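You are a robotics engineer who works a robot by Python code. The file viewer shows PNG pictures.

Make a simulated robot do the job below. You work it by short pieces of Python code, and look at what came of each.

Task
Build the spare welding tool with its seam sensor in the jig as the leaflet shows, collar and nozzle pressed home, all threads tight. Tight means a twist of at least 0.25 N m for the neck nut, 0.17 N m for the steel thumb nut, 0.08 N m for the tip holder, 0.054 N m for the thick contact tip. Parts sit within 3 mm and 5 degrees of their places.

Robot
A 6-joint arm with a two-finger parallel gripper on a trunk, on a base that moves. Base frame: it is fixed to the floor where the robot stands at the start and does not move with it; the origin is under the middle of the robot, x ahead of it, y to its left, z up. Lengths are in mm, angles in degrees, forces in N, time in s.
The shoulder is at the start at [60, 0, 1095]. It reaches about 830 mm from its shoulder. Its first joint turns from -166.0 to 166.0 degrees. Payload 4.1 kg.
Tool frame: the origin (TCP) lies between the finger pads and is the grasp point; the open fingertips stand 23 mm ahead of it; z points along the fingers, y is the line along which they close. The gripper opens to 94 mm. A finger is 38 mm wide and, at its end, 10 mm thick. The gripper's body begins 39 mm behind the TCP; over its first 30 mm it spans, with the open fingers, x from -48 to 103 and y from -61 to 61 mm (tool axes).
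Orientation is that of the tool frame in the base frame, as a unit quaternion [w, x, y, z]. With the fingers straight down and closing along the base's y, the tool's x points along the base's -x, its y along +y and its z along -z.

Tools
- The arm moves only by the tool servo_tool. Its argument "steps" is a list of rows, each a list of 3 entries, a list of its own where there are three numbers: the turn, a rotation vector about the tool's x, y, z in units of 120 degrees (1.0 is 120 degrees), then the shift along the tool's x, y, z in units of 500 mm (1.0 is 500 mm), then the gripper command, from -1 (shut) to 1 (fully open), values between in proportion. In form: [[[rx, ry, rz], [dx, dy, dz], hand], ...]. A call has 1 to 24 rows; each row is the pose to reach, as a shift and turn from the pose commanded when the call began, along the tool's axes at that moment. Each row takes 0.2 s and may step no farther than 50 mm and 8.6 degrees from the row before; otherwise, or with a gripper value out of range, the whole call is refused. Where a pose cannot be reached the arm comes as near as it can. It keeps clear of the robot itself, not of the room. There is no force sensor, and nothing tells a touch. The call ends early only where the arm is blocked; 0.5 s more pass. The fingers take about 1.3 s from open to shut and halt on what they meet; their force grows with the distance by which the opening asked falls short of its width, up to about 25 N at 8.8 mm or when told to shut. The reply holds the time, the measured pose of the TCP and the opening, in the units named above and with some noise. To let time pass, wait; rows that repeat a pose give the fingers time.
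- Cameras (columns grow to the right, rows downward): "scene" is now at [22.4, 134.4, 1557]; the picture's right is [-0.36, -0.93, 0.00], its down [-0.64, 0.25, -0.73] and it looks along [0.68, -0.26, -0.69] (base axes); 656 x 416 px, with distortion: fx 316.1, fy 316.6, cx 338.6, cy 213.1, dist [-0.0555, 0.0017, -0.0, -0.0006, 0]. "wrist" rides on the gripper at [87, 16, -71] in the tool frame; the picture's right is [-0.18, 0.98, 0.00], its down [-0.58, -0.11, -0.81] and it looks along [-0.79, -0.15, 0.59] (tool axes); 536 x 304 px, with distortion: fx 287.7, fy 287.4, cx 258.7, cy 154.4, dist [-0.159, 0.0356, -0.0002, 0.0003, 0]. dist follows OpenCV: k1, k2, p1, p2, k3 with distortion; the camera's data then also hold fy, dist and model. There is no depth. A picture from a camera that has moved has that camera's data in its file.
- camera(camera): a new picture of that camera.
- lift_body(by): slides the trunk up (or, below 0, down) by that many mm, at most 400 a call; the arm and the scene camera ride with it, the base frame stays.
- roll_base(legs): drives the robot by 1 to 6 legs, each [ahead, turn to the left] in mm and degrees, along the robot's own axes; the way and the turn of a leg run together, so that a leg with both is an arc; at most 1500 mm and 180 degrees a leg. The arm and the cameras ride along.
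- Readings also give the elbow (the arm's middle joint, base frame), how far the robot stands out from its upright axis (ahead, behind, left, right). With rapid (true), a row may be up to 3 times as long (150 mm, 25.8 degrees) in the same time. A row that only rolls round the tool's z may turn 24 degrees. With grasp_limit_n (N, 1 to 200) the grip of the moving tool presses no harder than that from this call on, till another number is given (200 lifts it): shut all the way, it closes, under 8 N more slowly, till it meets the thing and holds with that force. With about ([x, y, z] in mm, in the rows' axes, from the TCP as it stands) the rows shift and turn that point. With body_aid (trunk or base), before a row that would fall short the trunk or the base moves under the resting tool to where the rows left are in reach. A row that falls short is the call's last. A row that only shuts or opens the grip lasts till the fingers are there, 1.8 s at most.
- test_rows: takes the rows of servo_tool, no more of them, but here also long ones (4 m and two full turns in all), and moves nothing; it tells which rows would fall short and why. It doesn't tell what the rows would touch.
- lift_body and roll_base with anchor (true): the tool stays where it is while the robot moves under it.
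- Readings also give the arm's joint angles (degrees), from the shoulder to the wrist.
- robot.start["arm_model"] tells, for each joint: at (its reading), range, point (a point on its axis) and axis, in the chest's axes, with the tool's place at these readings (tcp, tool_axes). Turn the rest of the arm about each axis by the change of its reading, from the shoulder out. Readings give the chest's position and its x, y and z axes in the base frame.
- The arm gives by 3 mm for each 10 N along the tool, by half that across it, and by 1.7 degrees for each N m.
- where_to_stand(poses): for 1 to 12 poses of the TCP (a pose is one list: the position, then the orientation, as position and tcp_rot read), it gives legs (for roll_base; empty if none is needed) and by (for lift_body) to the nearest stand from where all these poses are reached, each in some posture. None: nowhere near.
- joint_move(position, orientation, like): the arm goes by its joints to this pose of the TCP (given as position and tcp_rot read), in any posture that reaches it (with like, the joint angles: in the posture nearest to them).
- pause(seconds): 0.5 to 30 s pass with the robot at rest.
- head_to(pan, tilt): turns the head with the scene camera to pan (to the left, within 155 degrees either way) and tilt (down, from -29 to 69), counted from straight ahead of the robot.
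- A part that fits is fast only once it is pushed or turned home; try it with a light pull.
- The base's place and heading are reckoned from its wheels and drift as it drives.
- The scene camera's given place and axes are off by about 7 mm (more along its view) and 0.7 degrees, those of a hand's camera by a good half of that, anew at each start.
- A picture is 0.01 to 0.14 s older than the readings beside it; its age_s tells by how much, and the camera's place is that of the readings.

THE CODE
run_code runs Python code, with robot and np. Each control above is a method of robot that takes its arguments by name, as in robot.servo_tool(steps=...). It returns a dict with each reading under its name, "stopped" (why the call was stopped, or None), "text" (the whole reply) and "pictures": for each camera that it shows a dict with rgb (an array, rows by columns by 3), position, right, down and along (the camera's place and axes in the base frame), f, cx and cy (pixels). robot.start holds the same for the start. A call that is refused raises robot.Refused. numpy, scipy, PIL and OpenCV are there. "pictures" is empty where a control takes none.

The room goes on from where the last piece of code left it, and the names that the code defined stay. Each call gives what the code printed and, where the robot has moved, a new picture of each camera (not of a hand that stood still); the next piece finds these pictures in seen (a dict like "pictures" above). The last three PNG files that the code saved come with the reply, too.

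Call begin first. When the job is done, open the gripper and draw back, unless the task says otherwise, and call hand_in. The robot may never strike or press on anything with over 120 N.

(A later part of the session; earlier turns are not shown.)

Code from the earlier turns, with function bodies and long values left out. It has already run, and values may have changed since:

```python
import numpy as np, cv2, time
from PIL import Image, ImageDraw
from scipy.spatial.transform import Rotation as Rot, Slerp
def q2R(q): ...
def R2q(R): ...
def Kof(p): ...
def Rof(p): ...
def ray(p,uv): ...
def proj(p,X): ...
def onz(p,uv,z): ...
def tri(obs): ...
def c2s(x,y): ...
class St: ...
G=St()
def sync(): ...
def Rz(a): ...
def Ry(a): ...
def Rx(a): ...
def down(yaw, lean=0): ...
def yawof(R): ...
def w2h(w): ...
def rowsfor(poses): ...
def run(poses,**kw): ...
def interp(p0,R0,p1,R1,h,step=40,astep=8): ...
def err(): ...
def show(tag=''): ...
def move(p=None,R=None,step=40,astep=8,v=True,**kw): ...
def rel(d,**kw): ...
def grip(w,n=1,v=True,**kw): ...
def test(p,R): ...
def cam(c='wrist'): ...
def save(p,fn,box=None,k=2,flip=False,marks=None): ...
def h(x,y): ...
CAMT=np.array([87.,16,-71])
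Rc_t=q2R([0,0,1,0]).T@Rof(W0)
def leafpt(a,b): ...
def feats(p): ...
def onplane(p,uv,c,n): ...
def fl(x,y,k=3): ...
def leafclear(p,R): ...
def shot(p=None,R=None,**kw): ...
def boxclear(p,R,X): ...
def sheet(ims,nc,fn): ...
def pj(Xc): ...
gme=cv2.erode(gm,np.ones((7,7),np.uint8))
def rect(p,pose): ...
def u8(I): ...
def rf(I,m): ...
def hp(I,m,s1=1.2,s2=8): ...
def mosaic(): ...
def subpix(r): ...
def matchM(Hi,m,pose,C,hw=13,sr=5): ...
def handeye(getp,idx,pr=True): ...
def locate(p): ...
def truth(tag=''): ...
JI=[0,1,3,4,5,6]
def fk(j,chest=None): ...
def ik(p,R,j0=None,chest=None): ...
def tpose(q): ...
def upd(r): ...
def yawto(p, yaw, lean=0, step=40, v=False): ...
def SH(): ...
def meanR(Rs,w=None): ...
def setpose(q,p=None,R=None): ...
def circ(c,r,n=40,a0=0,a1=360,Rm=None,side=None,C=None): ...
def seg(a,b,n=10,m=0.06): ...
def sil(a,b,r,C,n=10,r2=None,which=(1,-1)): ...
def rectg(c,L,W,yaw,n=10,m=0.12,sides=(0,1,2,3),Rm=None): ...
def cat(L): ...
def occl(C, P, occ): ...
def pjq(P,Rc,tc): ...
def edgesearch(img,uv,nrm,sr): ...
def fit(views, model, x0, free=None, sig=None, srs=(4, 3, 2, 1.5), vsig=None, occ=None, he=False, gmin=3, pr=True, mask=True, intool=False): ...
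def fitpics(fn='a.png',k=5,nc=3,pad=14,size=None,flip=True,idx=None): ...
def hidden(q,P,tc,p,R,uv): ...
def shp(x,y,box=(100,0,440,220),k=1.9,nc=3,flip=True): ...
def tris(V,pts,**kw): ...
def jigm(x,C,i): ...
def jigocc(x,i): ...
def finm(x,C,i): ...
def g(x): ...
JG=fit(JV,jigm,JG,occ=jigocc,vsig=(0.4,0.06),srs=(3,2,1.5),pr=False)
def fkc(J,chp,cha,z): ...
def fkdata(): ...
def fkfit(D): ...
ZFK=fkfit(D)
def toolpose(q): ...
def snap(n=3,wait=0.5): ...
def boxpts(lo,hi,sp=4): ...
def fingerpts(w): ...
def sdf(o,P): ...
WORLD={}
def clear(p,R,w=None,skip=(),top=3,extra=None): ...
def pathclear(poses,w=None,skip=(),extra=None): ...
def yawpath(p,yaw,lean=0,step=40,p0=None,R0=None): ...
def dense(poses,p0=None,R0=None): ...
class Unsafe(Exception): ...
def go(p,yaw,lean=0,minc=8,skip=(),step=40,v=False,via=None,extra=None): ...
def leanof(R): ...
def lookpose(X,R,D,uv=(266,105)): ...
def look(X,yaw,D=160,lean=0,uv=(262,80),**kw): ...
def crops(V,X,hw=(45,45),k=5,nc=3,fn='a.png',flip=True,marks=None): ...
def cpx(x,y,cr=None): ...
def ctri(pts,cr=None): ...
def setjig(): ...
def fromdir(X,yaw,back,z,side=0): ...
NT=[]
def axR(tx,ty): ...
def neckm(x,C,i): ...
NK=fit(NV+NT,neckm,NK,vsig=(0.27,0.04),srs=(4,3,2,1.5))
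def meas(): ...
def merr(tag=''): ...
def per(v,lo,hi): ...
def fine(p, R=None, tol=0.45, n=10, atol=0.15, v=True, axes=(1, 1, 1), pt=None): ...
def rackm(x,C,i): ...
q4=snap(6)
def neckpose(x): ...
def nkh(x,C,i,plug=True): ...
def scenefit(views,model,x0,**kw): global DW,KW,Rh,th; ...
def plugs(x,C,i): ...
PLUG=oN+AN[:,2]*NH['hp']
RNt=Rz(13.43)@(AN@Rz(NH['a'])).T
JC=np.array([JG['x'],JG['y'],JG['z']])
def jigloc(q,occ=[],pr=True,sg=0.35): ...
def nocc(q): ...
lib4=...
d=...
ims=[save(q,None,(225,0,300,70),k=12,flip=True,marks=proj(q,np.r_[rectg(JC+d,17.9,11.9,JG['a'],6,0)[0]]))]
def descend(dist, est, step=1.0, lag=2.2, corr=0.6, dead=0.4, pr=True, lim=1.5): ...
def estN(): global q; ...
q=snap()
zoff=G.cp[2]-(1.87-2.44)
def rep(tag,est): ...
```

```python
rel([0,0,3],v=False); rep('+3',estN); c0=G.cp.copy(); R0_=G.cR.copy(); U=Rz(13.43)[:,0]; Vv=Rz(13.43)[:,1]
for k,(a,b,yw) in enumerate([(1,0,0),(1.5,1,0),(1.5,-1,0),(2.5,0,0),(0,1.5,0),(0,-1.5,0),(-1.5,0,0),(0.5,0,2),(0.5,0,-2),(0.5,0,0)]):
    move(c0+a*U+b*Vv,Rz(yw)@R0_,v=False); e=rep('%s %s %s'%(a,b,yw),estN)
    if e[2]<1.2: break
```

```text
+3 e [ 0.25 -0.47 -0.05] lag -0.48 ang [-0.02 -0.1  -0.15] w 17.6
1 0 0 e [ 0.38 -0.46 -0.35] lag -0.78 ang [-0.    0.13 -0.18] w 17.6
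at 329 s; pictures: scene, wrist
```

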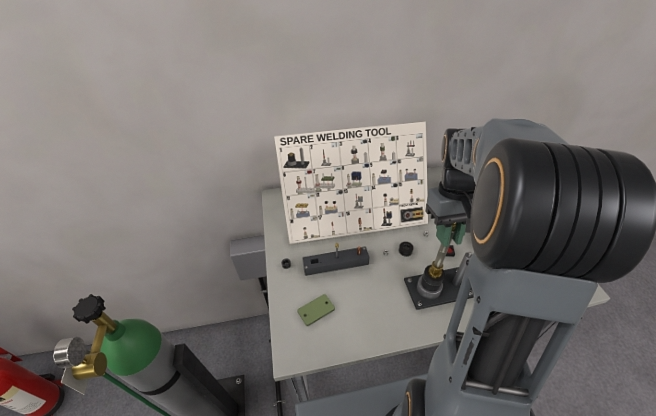

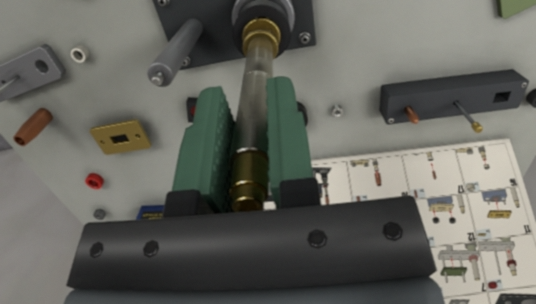

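```python
ok=descend(27,estN,step=1.5,lag=3,corr=0)
q=snap(); save(q,'a.png',(215,0,310,80),k=10,flip=True)
```

```text
e [ 0.71 -0.44 -2.08] lag -0.24 cmd [ 0.   0.  -1.5] w 17.6
  e [ 0.74 -0.42 -2.39] lag 0.95 cmd [ 0.  0. -3.] w 17.6
  e [ 0.77 -0.34 -4.64] lag 0.20 cmd [ 0.   0.  -4.5] w 17.6
  e [ 0.76 -0.33 -6.96] lag -0.62 cmd [ 0.  0. -6.] w 17.6
  e [ 0.76 -0.39 -7.76] lag 0.08 cmd [ 0.   0.  -7.5] w 17.6
  e [ 0.28 -0.31 -9.37] lag -0.02 cmd [ 0.  0. -9.] w 17.6
  e [  0.42  -0.45 -10.81] lag 0.04 cmd [  0.    0.  -10.5] w 17.6
  e [  0.48  -0.44 -12.73] lag -0.39 cmd [  0.   0. -12.] w 17.6
  e [  0.6   -0.48 -13.51] lag 0.33 cmd [  0.    0.  -13.5] w 17.6
  e [  0.72  -0.47 -15.9 ] lag -0.56 cmd [  0.   0. -15.] w 17.6
  e [  0.61  -0.43 -16.67] lag 0.17 cmd [  0.    0.  -16.5] w 17.6
  e [  0.68  -0.45 -17.76] lag 0.58 cmd [  0.   0. -18.] w 17.6
  e [  0.66  -0.46 -18.62] lag 1.22 cmd [  0.    0.  -19.5] w 17.6
  e [  0.64  -0.41 -20.18] lag 1.16 cmd [  0.   0. -21.] w 17.6
  e [  0.64  -0.42 -20.14] lag 2.70 cmd [  0.    0.  -22.5] w 17.6
  e [  0.7   -0.37 -20.01] lag 4.33 cmd [  0.   0. -24.] w 17.6
  lagging: stop
at 338 s; pictures: scene, wrist, a.png
```

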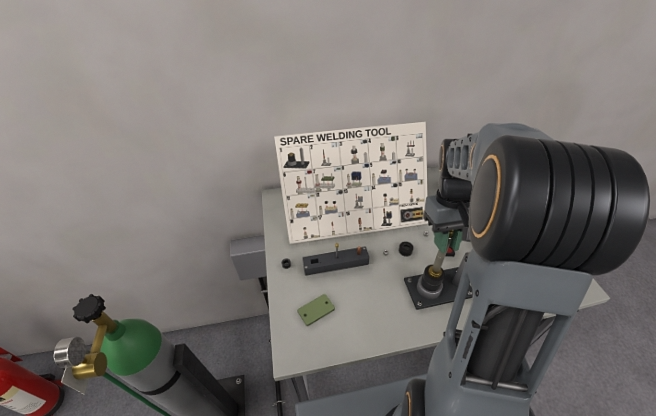

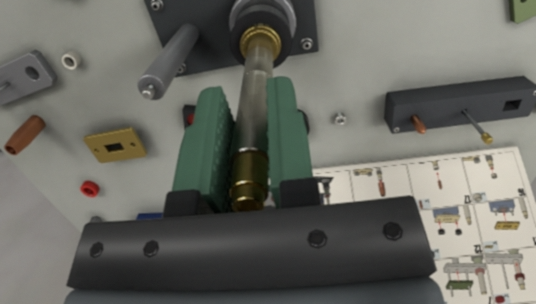

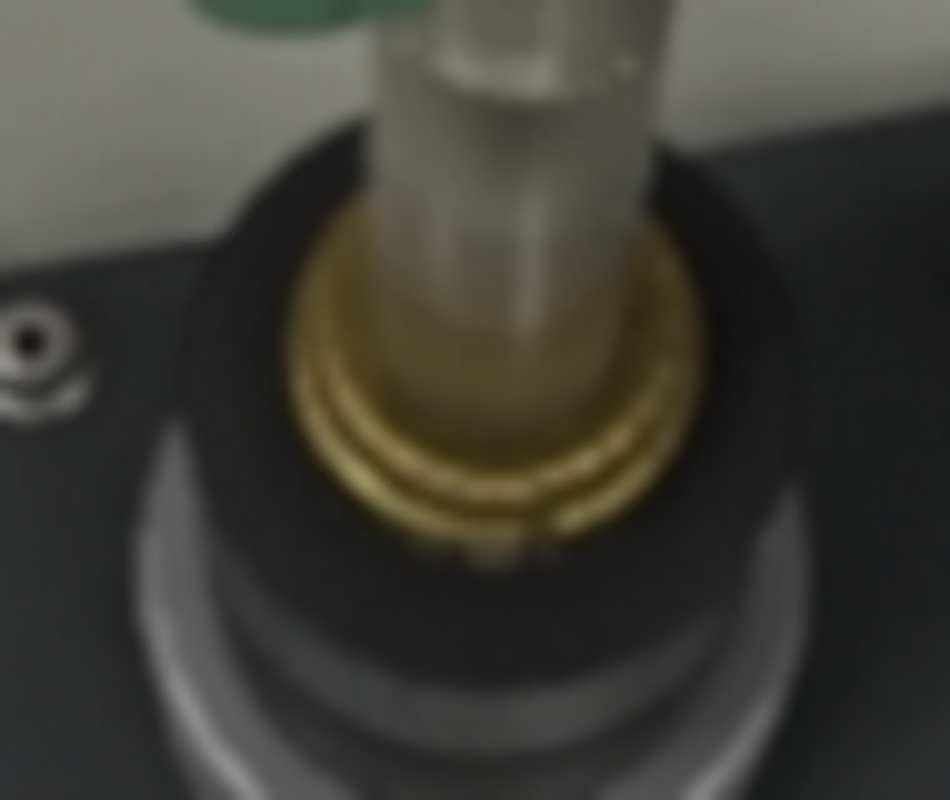

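```python
rel([0,0,3],v=False); grip(36,v=False); rel([0,0,70],step=12)
WORLD['neck']=('c',JC[0],JC[1],9.2,930,1088)
grip(60,v=False)
NT2=[]
for yaw,back,z in [(13,0,1088),(100,0,1088),(-75,0,1088),(-150,0,1088)]:
    go(fromdir(JC,yaw,back,z),yaw); NT2.append(snap())
x0=dict(NK); x0.update(x=JC[0],y=JC[1],z=1087.6)
NJ=fit(NT2,neckm,x0,free=['x','y','z','tx','ty'],vsig=(0.27,0.04),srs=(3,2,1.5)); fitpics(k=4,nc=6)
```

```text
p [ 536.2  -37.  1125.7] yaw 12.5 w 35.9 e [-2.54 -0.48 -0.57] ea [-0.13 -0.26 -0.09] j [ 23.6   6.6 107.1  -5.   77.3 -21.2]
x=536.83(0.16) y=-37.32(0.16) z=1086.75(0.18) tx=0.01(0.05) ty=0.11(0.05) | n 601 med 0.19
view corr [[-0.29  0.12  0.05  0.01  0.02  0.  ]
 [ 0.37 -0.25 -0.05 -0.01 -0.   -0.  ]
 [-0.35 -0.04 -0.01 -0.    0.    0.  ]
 [ 0.27  0.17  0.01  0.   -0.02  0.  ]]
at 350 s; pictures: scene, wrist, a.png
```

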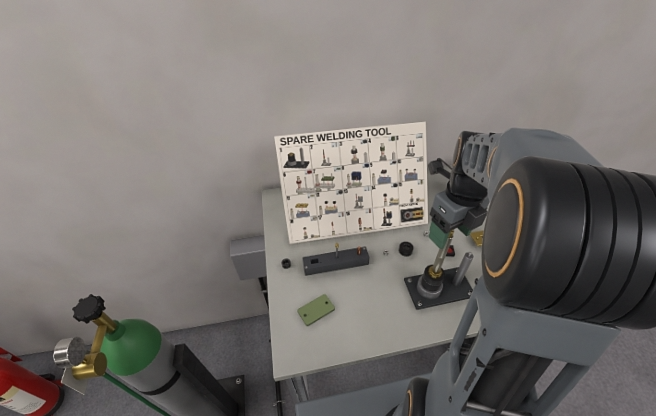

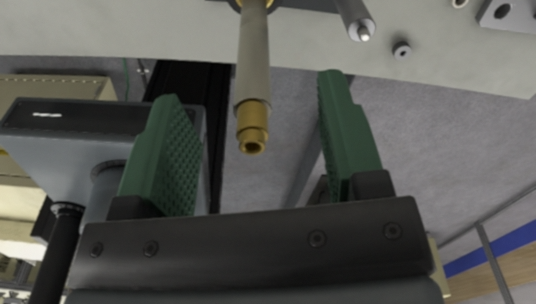

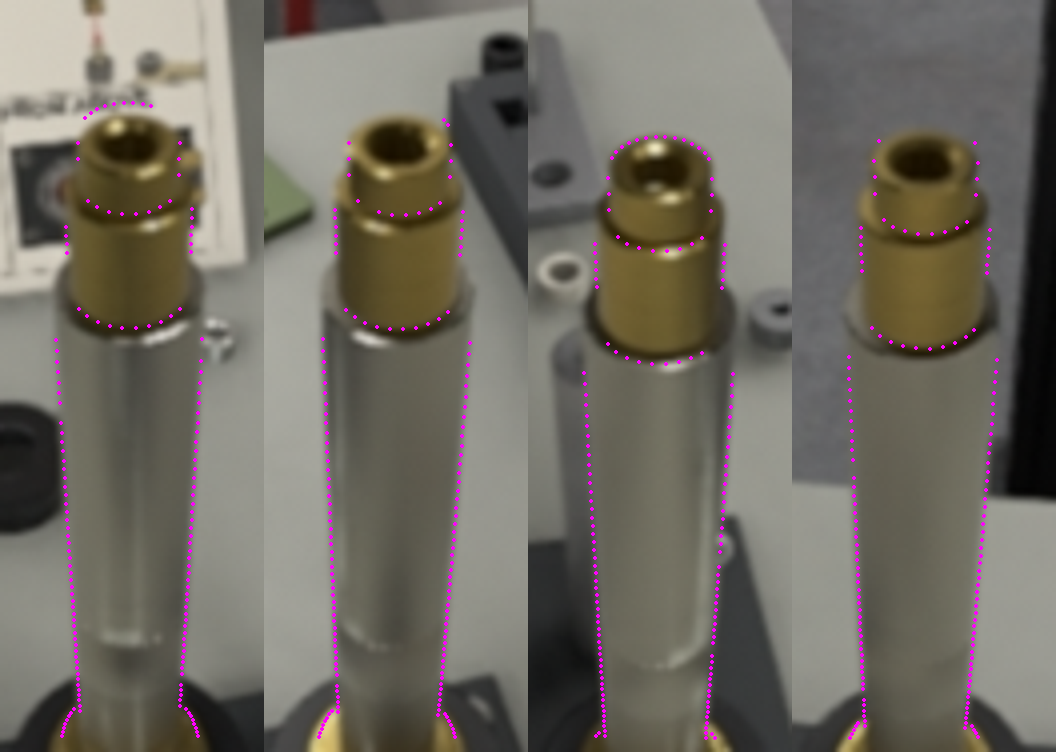

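```python
for q in NT2:
    Rc=q['rawR']@Rc_t.T; pc=q['rawpos']-Rc@CAMT; pf,Rf=[a[0] for a in fkc(q['j'][JI],*q['chest'],ZFK)]
    print(q['tp']-q['P'],pc-q['P'],pf-q['P'],q['chest'][0],q['age_s'])
crops(NT2,[NJ['x'],NJ['y'],NJ['z']],hw=(22,22),k=10,nc=4,marks=np.r_[circ([NJ['x'],NJ['y'],NJ['z']],5.5,24)[0],circ([NJ['x'],NJ['y'],NJ['z']],3.2,16)[0],[[NJ['x'],NJ['y'],NJ['z']]]])
crops(NT,[NK['x'],NK['y'],NK['z']],hw=(22,22),k=10,nc=4,fn='b.png',marks=np.r_[circ([NK['x'],NK['y'],NK['z']],5.5,24)[0],circ([NK['x'],NK['y'],NK['z']],3.2,16)[0],[[NK['x'],NK['y'],NK['z']]]])
D=fkdata(); ZFK2=fkfit(D)
```

```text
[-0.3   0.36 -0.97] [ 0.98 -0.34 -0.19] [-0.34 -0.01  0.58] [123.6, 29.5, 1095.4] 0.023
[-0.32  0.71 -1.09] [ 0.09 -1.22 -0.01] [0.11 0.25 0.55] [123.6, 29.5, 1095.4] 0.022
[-0.04  0.36 -0.75] [ 1.35 -1.08 -0.26] [-0.65  0.36  0.51] [123.6, 29.5, 1095.4] 0.022
[ 1.61 -0.43  0.04] [ 0.61  0.16 -1.08] [-1.11  0.14  0.52] [123.6, 29.5, 1095.4] 0.038
209 [0.01 0.19 0.15] [0.74 0.66 0.65] [0.06 0.07 0.08]
209 [-0.01 -0.01  0.02] [0.72 0.65 0.63] [0.06 0.07 0.08]
at 350 s; pictures: a.png, b.png
```

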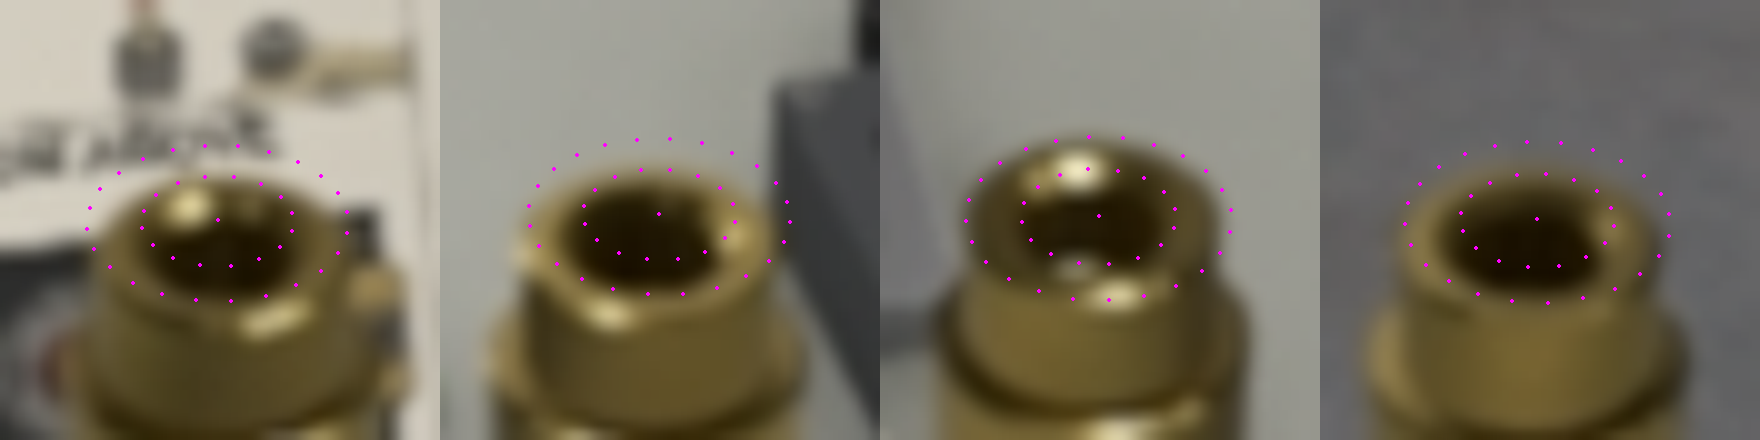

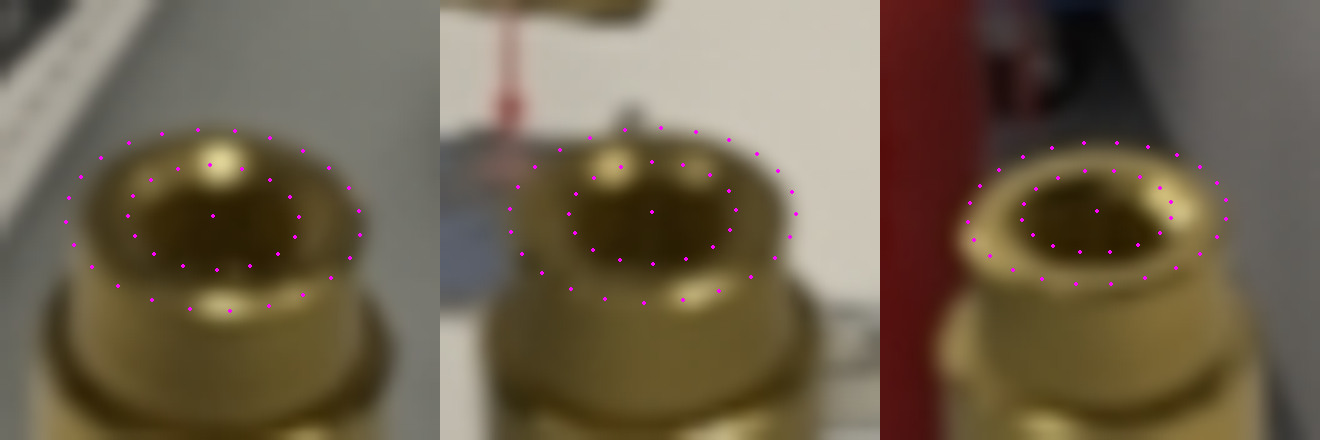

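```python
go(G.cp+[0,0,50],-150); go(fromdir(JC,-77,85,1138),-77); go(fromdir(JC,-77,72,950),-77,v=True); NF=[snap()]
go(fromdir(JC,-77,100,950),-77); go(fromdir(JC,-77,100,935),-77,15); NF.append(snap())
go(fromdir(JC,-77,100,1020),-77,0); go(fromdir(JC,-30,110,1020),-30,0); go(fromdir(JC,13,75,1020),13,0);  NF.append(snap())
crops(NF,JC,hw=(35,35),k=9,marks=np.r_[circ(JC,15.2,30)[0],circ(JC+[0,0,4],13,30)[0]])
```

```text
clr (14.8, 'neck', 19) p [520.   29.7 949.4] yaw -76.9 w 59.7 e [-1.05 -2.19 -0.6 ] ea [-0.14 -0.18  0.07] j [ 15.4  15.5 130.6  -0.3  33.7  74.9]
at 362 s; pictures: scene, wrist, a.png
```

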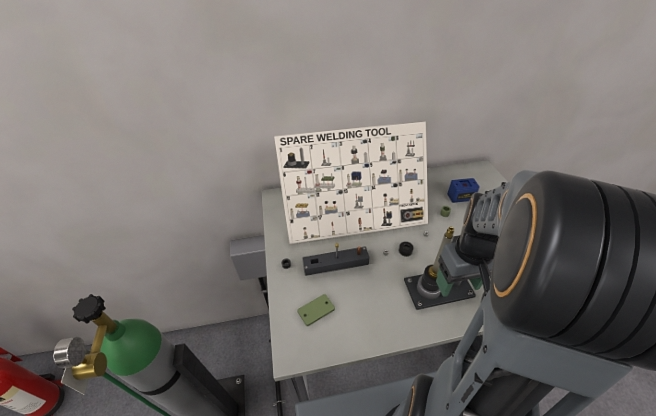

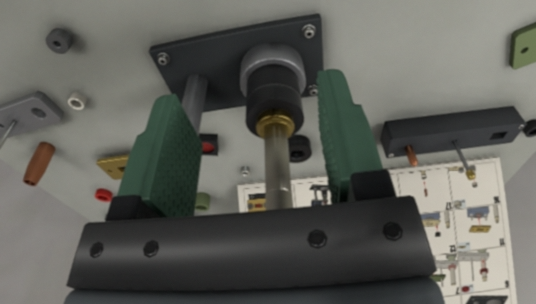

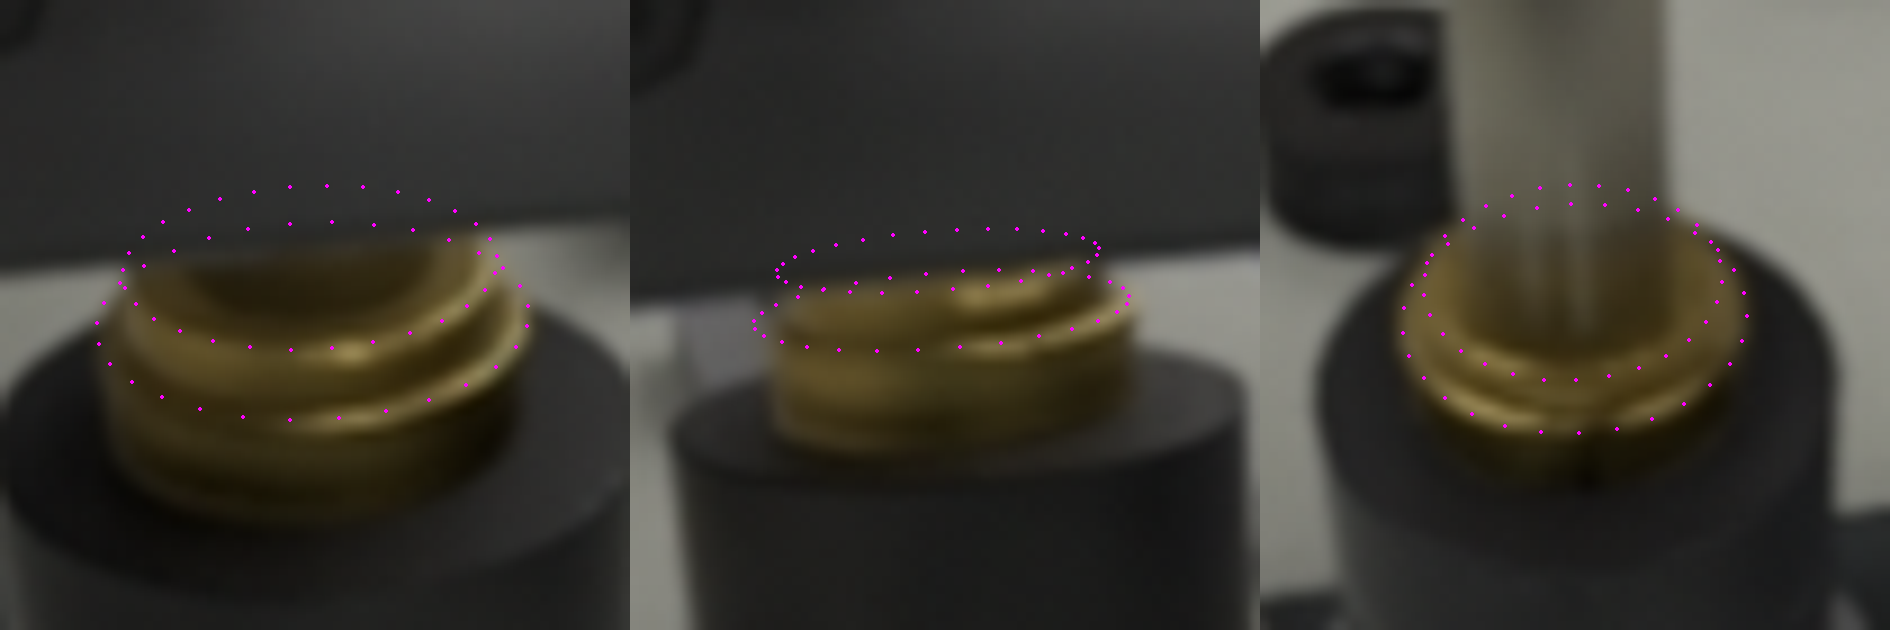

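```python
ZFK=ZFK2
def toolpose(q):
    Rc=q['rawR']@Rc_t.T; pc=q['rawpos']-Rc@CAMT
    if 'chest' not in q: return (pc+q['tp'])/2, meanR([Rc,q['tR']],[3,1])
    pf,Rf=[a[0] for a in fkc(q['j'][JI],*q['chest'],ZFK)]
    return 0.4*pf+0.3*(pc+q['tp']), meanR([Rc,q['tR'],Rf],[3,1,3])
NJ['z']=1085.8
# rough places from the jig survey
def findblob(V,X,hw=25,fn='a.png',k=6):
    V=[q for q in V if 20<proj(q,X)[0][0]<516 and 15<proj(q,X)[0][1]<190 and (np.array(X)-q['position'])@q['along']>50]; crops(V,X,hw=(hw,hw),k=k,nc=6,fn=fn); return V
go([500,-20,1140],13); go([640,0,1140],13); grip(94,v=False)
X=np.array([668,-2,860.]); NN=[]
for yaw,D in [(-77,150),(100,150),(13,190)]:
    go([X[0],X[1],1130],yaw); 
    if yaw==13: p=[X[0]+5,X[1],965]; go(p,13,-10)
    else: go(fromdir(X,yaw,0,905),yaw,v=True)
    NN.append(snap()); go([X[0],X[1],1130],yaw)
crops(NN,X,hw=(50,45),k=6)
```

```text
clr (23.1, 'nnut', 23) p [666.8  -4.8 903.2] yaw -77.0 w 93.8 e [-1.2 -2.8 -1.8] ea [ 0.    0.   -0.02] j [18.8 40.9 97.1 -0.1 42.  71.6]
clr (23.0, 'nnut', 23) p [667.   -4.8 901.1] yaw 100.0 w 93.8 e [-1.  -2.8 -3.9] ea [ 0.16  0.01 -0.02] j [  18.8   41.5   96.7    0.1   41.9 -105.5]
at 384 s; pictures: scene, wrist, a.png
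```

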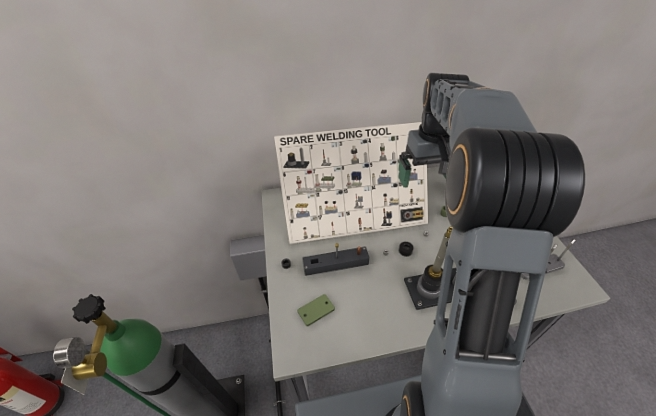

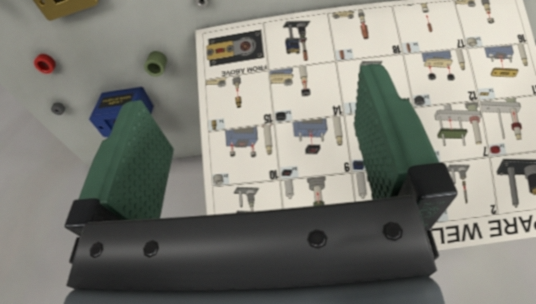

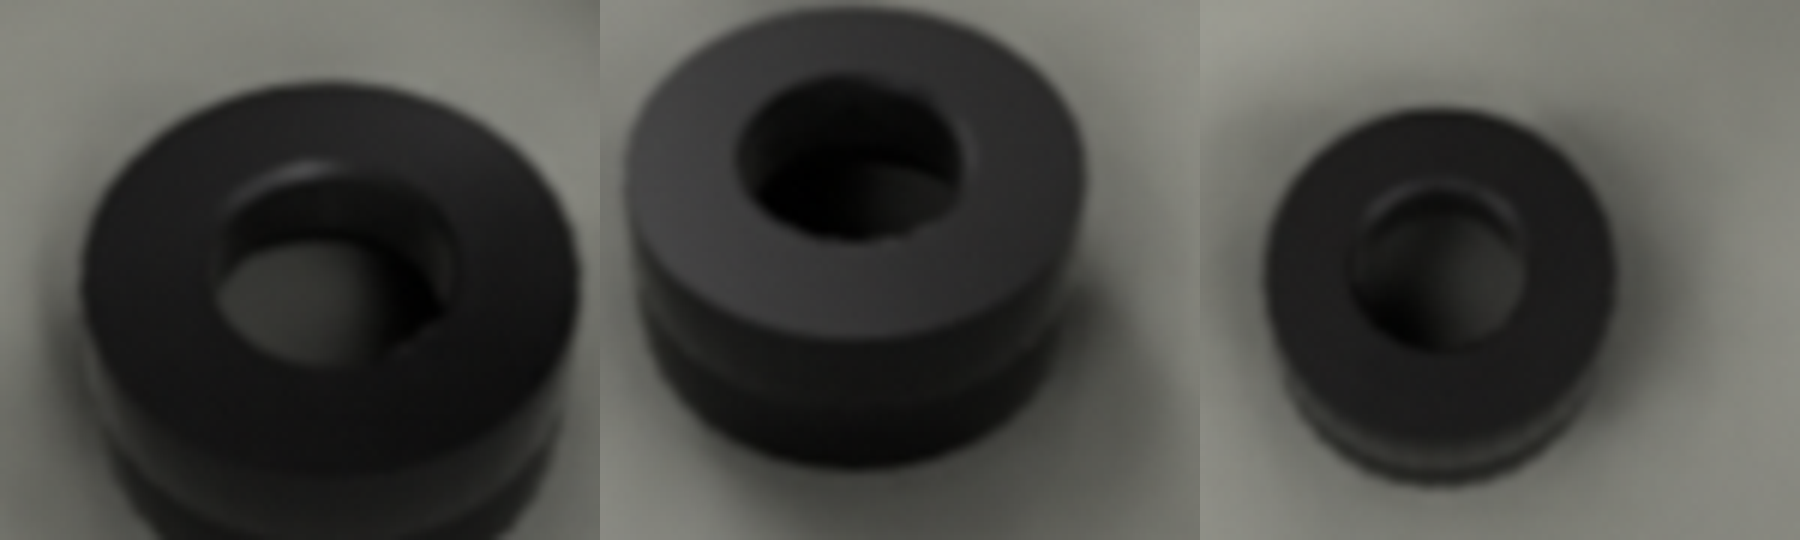

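```python
def ringm(x,C,i):
    o=np.array([x['x'],x['y'],x['z']]); b=o+[0,0,-x['h']]; rb=x.get('rb',x['r'])
    return cat([circ(o,x['r']-.15,36,side=(85,275),C=C),sil(o+[0,0,-1],o+[0,0,-min(x['h']-1,x.get('h1',99))],x['r'],C,5),circ(b,rb-.15,28,side=(-75,75),C=C),circ(o,x['ri'],16,side=(-80,80),C=C)])
T0,e=ctri([(330,270),(853,165),(1440,272)]); print(T0,e)
NU=dict(x=T0[0],y=T0[1],z=T0[2],r=21,h=20,ri=10,rb=20,h1=8)
NU=fit(NN,ringm,NU,free=['x','y','z','r','h','ri','rb'],vsig=(0.33,0.04),srs=(6,4,3,2,1.5)); fitpics(k=5,pad=6)
```

```text
[664.7    3.9  866.51] [0.64, 0.18, 0.54]
x=664.85(0.20) y=3.74(0.20) z=867.94(0.34) r=19.66(0.06) h=17.89(0.23) ri=9.91(0.09) rb=19.69(0.09) | n 269 med 0.07
view corr [[-0.37  0.29  0.06  0.    0.    0.  ]
 [ 0.18  0.23 -0.2   0.   -0.   -0.  ]
 [ 0.2  -0.52  0.14 -0.01 -0.01  0.  ]]
at 384 s; pictures: a.png
```

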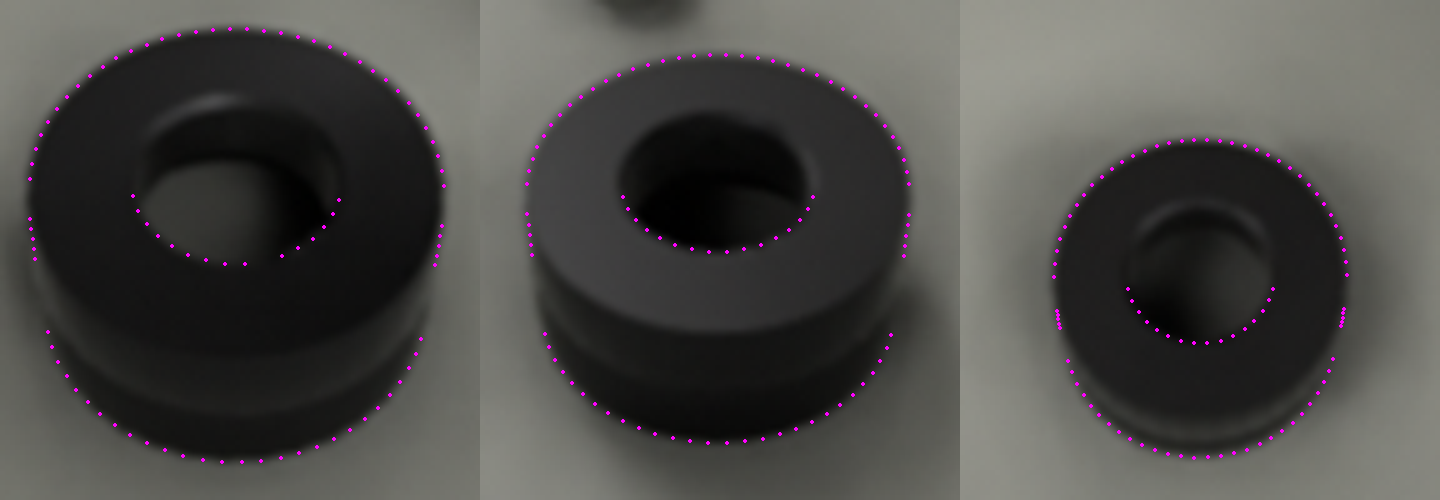

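```python
TZ=849.7; AT=13.43; QT=Rz(AT)
def uv2b(u,v,z=0): return QT@np.array([u,v,0.])+[0,0,z]
def b2uv(p): return QT.T@np.array(p,float)
OV=[]
for (u,v,z,yaw,lean) in [(640,-230,1130,10,-20),(600,-380,1130,-20,-20),(480,-360,1130,-60,-20),(560,-300,1130,-30,-10)]:
    go(uv2b(u,v,z),yaw,lean); OV.append(snap(2))
def topview(V,z,u0=380,u1=1030,v0=-650,v1=250,sc=2):
    uu,vv=np.meshgrid(np.arange(u1,u0,-1/sc),np.arange(v1,v0,-1/sc),indexing='ij'); P=np.stack([uu,vv,0*uu+z],-1)@QT.T; best=np.zeros(uu.shape); out=np.zeros(uu.shape+(3,),np.uint8)
    for q in V:
        Xc=(P-q['position'])@Rof(q); uv=pj(Xc).astype(np.float32); I=cv2.remap(q['rgb'],uv[...,0],uv[...,1],cv2.INTER_CUBIC); m=(cv2.remap(gme,uv[...,0],uv[...,1],cv2.INTER_NEAREST)>0)&(Xc[...,2]>30)&((Xc[...,0]**2+Xc[...,1]**2)<1.6*Xc[...,2]**2)
        sc_=m*(q['position'][2]-z)/np.linalg.norm(P-q['position'],axis=-1)**2; b=sc_>best; out[b]=I[b]; best[b]=sc_[b]
    I=Image.fromarray(out); D=ImageDraw.Draw(I)
    for u in range(400,u1,100): D.text((2,(u1-u)*sc-5),str(u),fill=(255,0,0)); D.line([(0,(u1-u)*sc),(20,(u1-u)*sc)],fill=(255,0,0))
    for v in range(-600,v1,100): D.text(((v1-v)*sc,2),str(v),fill=(255,0,0))
    for k,o in WORLD.items():
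        if o[0]=='c': u,v,_=b2uv([o[1],o[2],0]); x,y=(v1-v)*sc,(u1-u)*sc; D.ellipse([x-o[3]*sc,y-o[3]*sc,x+o[3]*sc,y+o[3]*sc],outline=(255,0,255)); D.text((x+o[3]*sc,y),k,fill=(255,255,0))
        else:
            c=[b2uv(o[1]+o[2]@(np.array([a,b,1])*o[3])) for a,b in[(1,1),(1,-1),(-1,-1),(-1,1),(1,1)]]; D.line([((v1-p[1])*sc,(u1-p[0])*sc) for p in c],fill=(255,0,255))
    return I
topview(OV+[q4],TZ+5).save('a.png'); save(OV[0],'b.png',k=3,flip=True)
```

```text
Traceback (most recent call last):
  File "code51", line 7, in <module>
    go(uv2b(u,v,z),yaw,lean); OV.append(snap(2))
    ~~^^^^^^^^^^^^^^^^^^^^^^
Unsafe: reach [ 41.43  62.95  17.57  -3.24 119.24  -9.37] 2.2177701727110594e-13
at 385 s; pictures: scene, wrist
```

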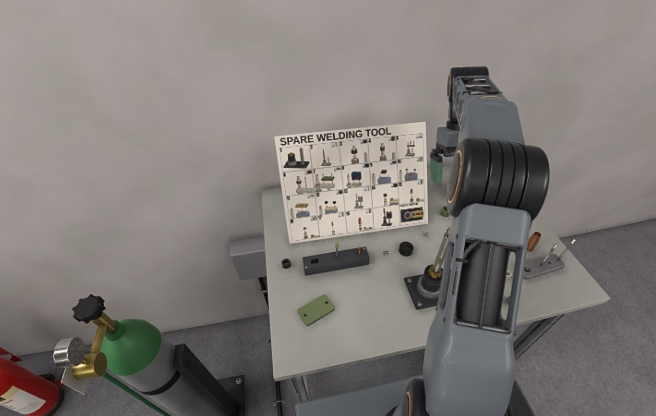

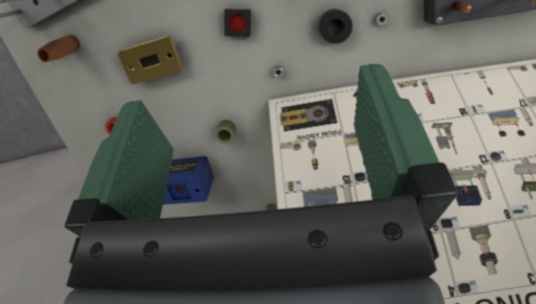

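```python
for (u,v,z,yaw,lean) in [(590,-340,1130,0,-10),(480,-360,1130,-50,-20),(420,-300,1140,-10,-20)]:
    try: go(uv2b(u,v,z),yaw,lean); OV.append(snap(2))
    except Unsafe as e: print(e)
def topview(V,z,u0=380,u1=1030,v0=-650,v1=250,sc=2):
    uu,vv=np.meshgrid(np.arange(u1,u0,-1/sc),np.arange(v1,v0,-1/sc),indexing='ij'); P=np.stack([uu,vv,0*uu+z],-1)@QT.T; best=np.zeros(uu.shape); out=np.zeros(uu.shape+(3,),np.uint8)
    for q in V:
        Xc=(P-q['position'])@Rof(q); uv=pj(Xc).astype(np.float32); I=cv2.remap(q['rgb'],uv[...,0],uv[...,1],cv2.INTER_CUBIC); m=(cv2.remap(gme,uv[...,0],uv[...,1],cv2.INTER_NEAREST)>0)&(Xc[...,2]>30)&((Xc[...,0]**2+Xc[...,1]**2)<1.6*Xc[...,2]**2)
        sc_=m*(q['position'][2]-z)/np.linalg.norm(P-q['position'],axis=-1)**2; b=sc_>best; out[b]=I[b]; best[b]=sc_[b]
    I=Image.fromarray(out); D=ImageDraw.Draw(I)
    for u in range(400,u1,100): D.text((2,(u1-u)*sc-5),str(u),fill=(255,0,0)); D.line([(0,(u1-u)*sc),(20,(u1-u)*sc)],fill=(255,0,0))
    for v in range(-600,v1,100): D.text(((v1-v)*sc,2),str(v),fill=(255,0,0))
    for k,o in WORLD.items():
        if o[0]=='c': u,v,_=b2uv([o[1],o[2],0]); x,y=(v1-v)*sc,(u1-u)*sc; D.ellipse([x-o[3]*sc,y-o[3]*sc,x+o[3]*sc,y+o[3]*sc],outline=(255,0,255)); D.text((x+o[3]*sc,y),k,fill=(255,255,0))
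        else:
            c=[b2uv(o[1]+o[2]@(np.array([a,b,1])*o[3])) for a,b in[(1,1),(1,-1),(-1,-1),(-1,1),(1,1)]]; D.line([((v1-p[1])*sc,(u1-p[0])*sc) for p in c],fill=(255,0,255))
    return I
topview(OV+[q4],TZ+5).save('a.png'); save(OV[1],'b.png',k=3,flip=True)
```

```text
at 391 s; pictures: scene, wrist, a.png, b.png
```

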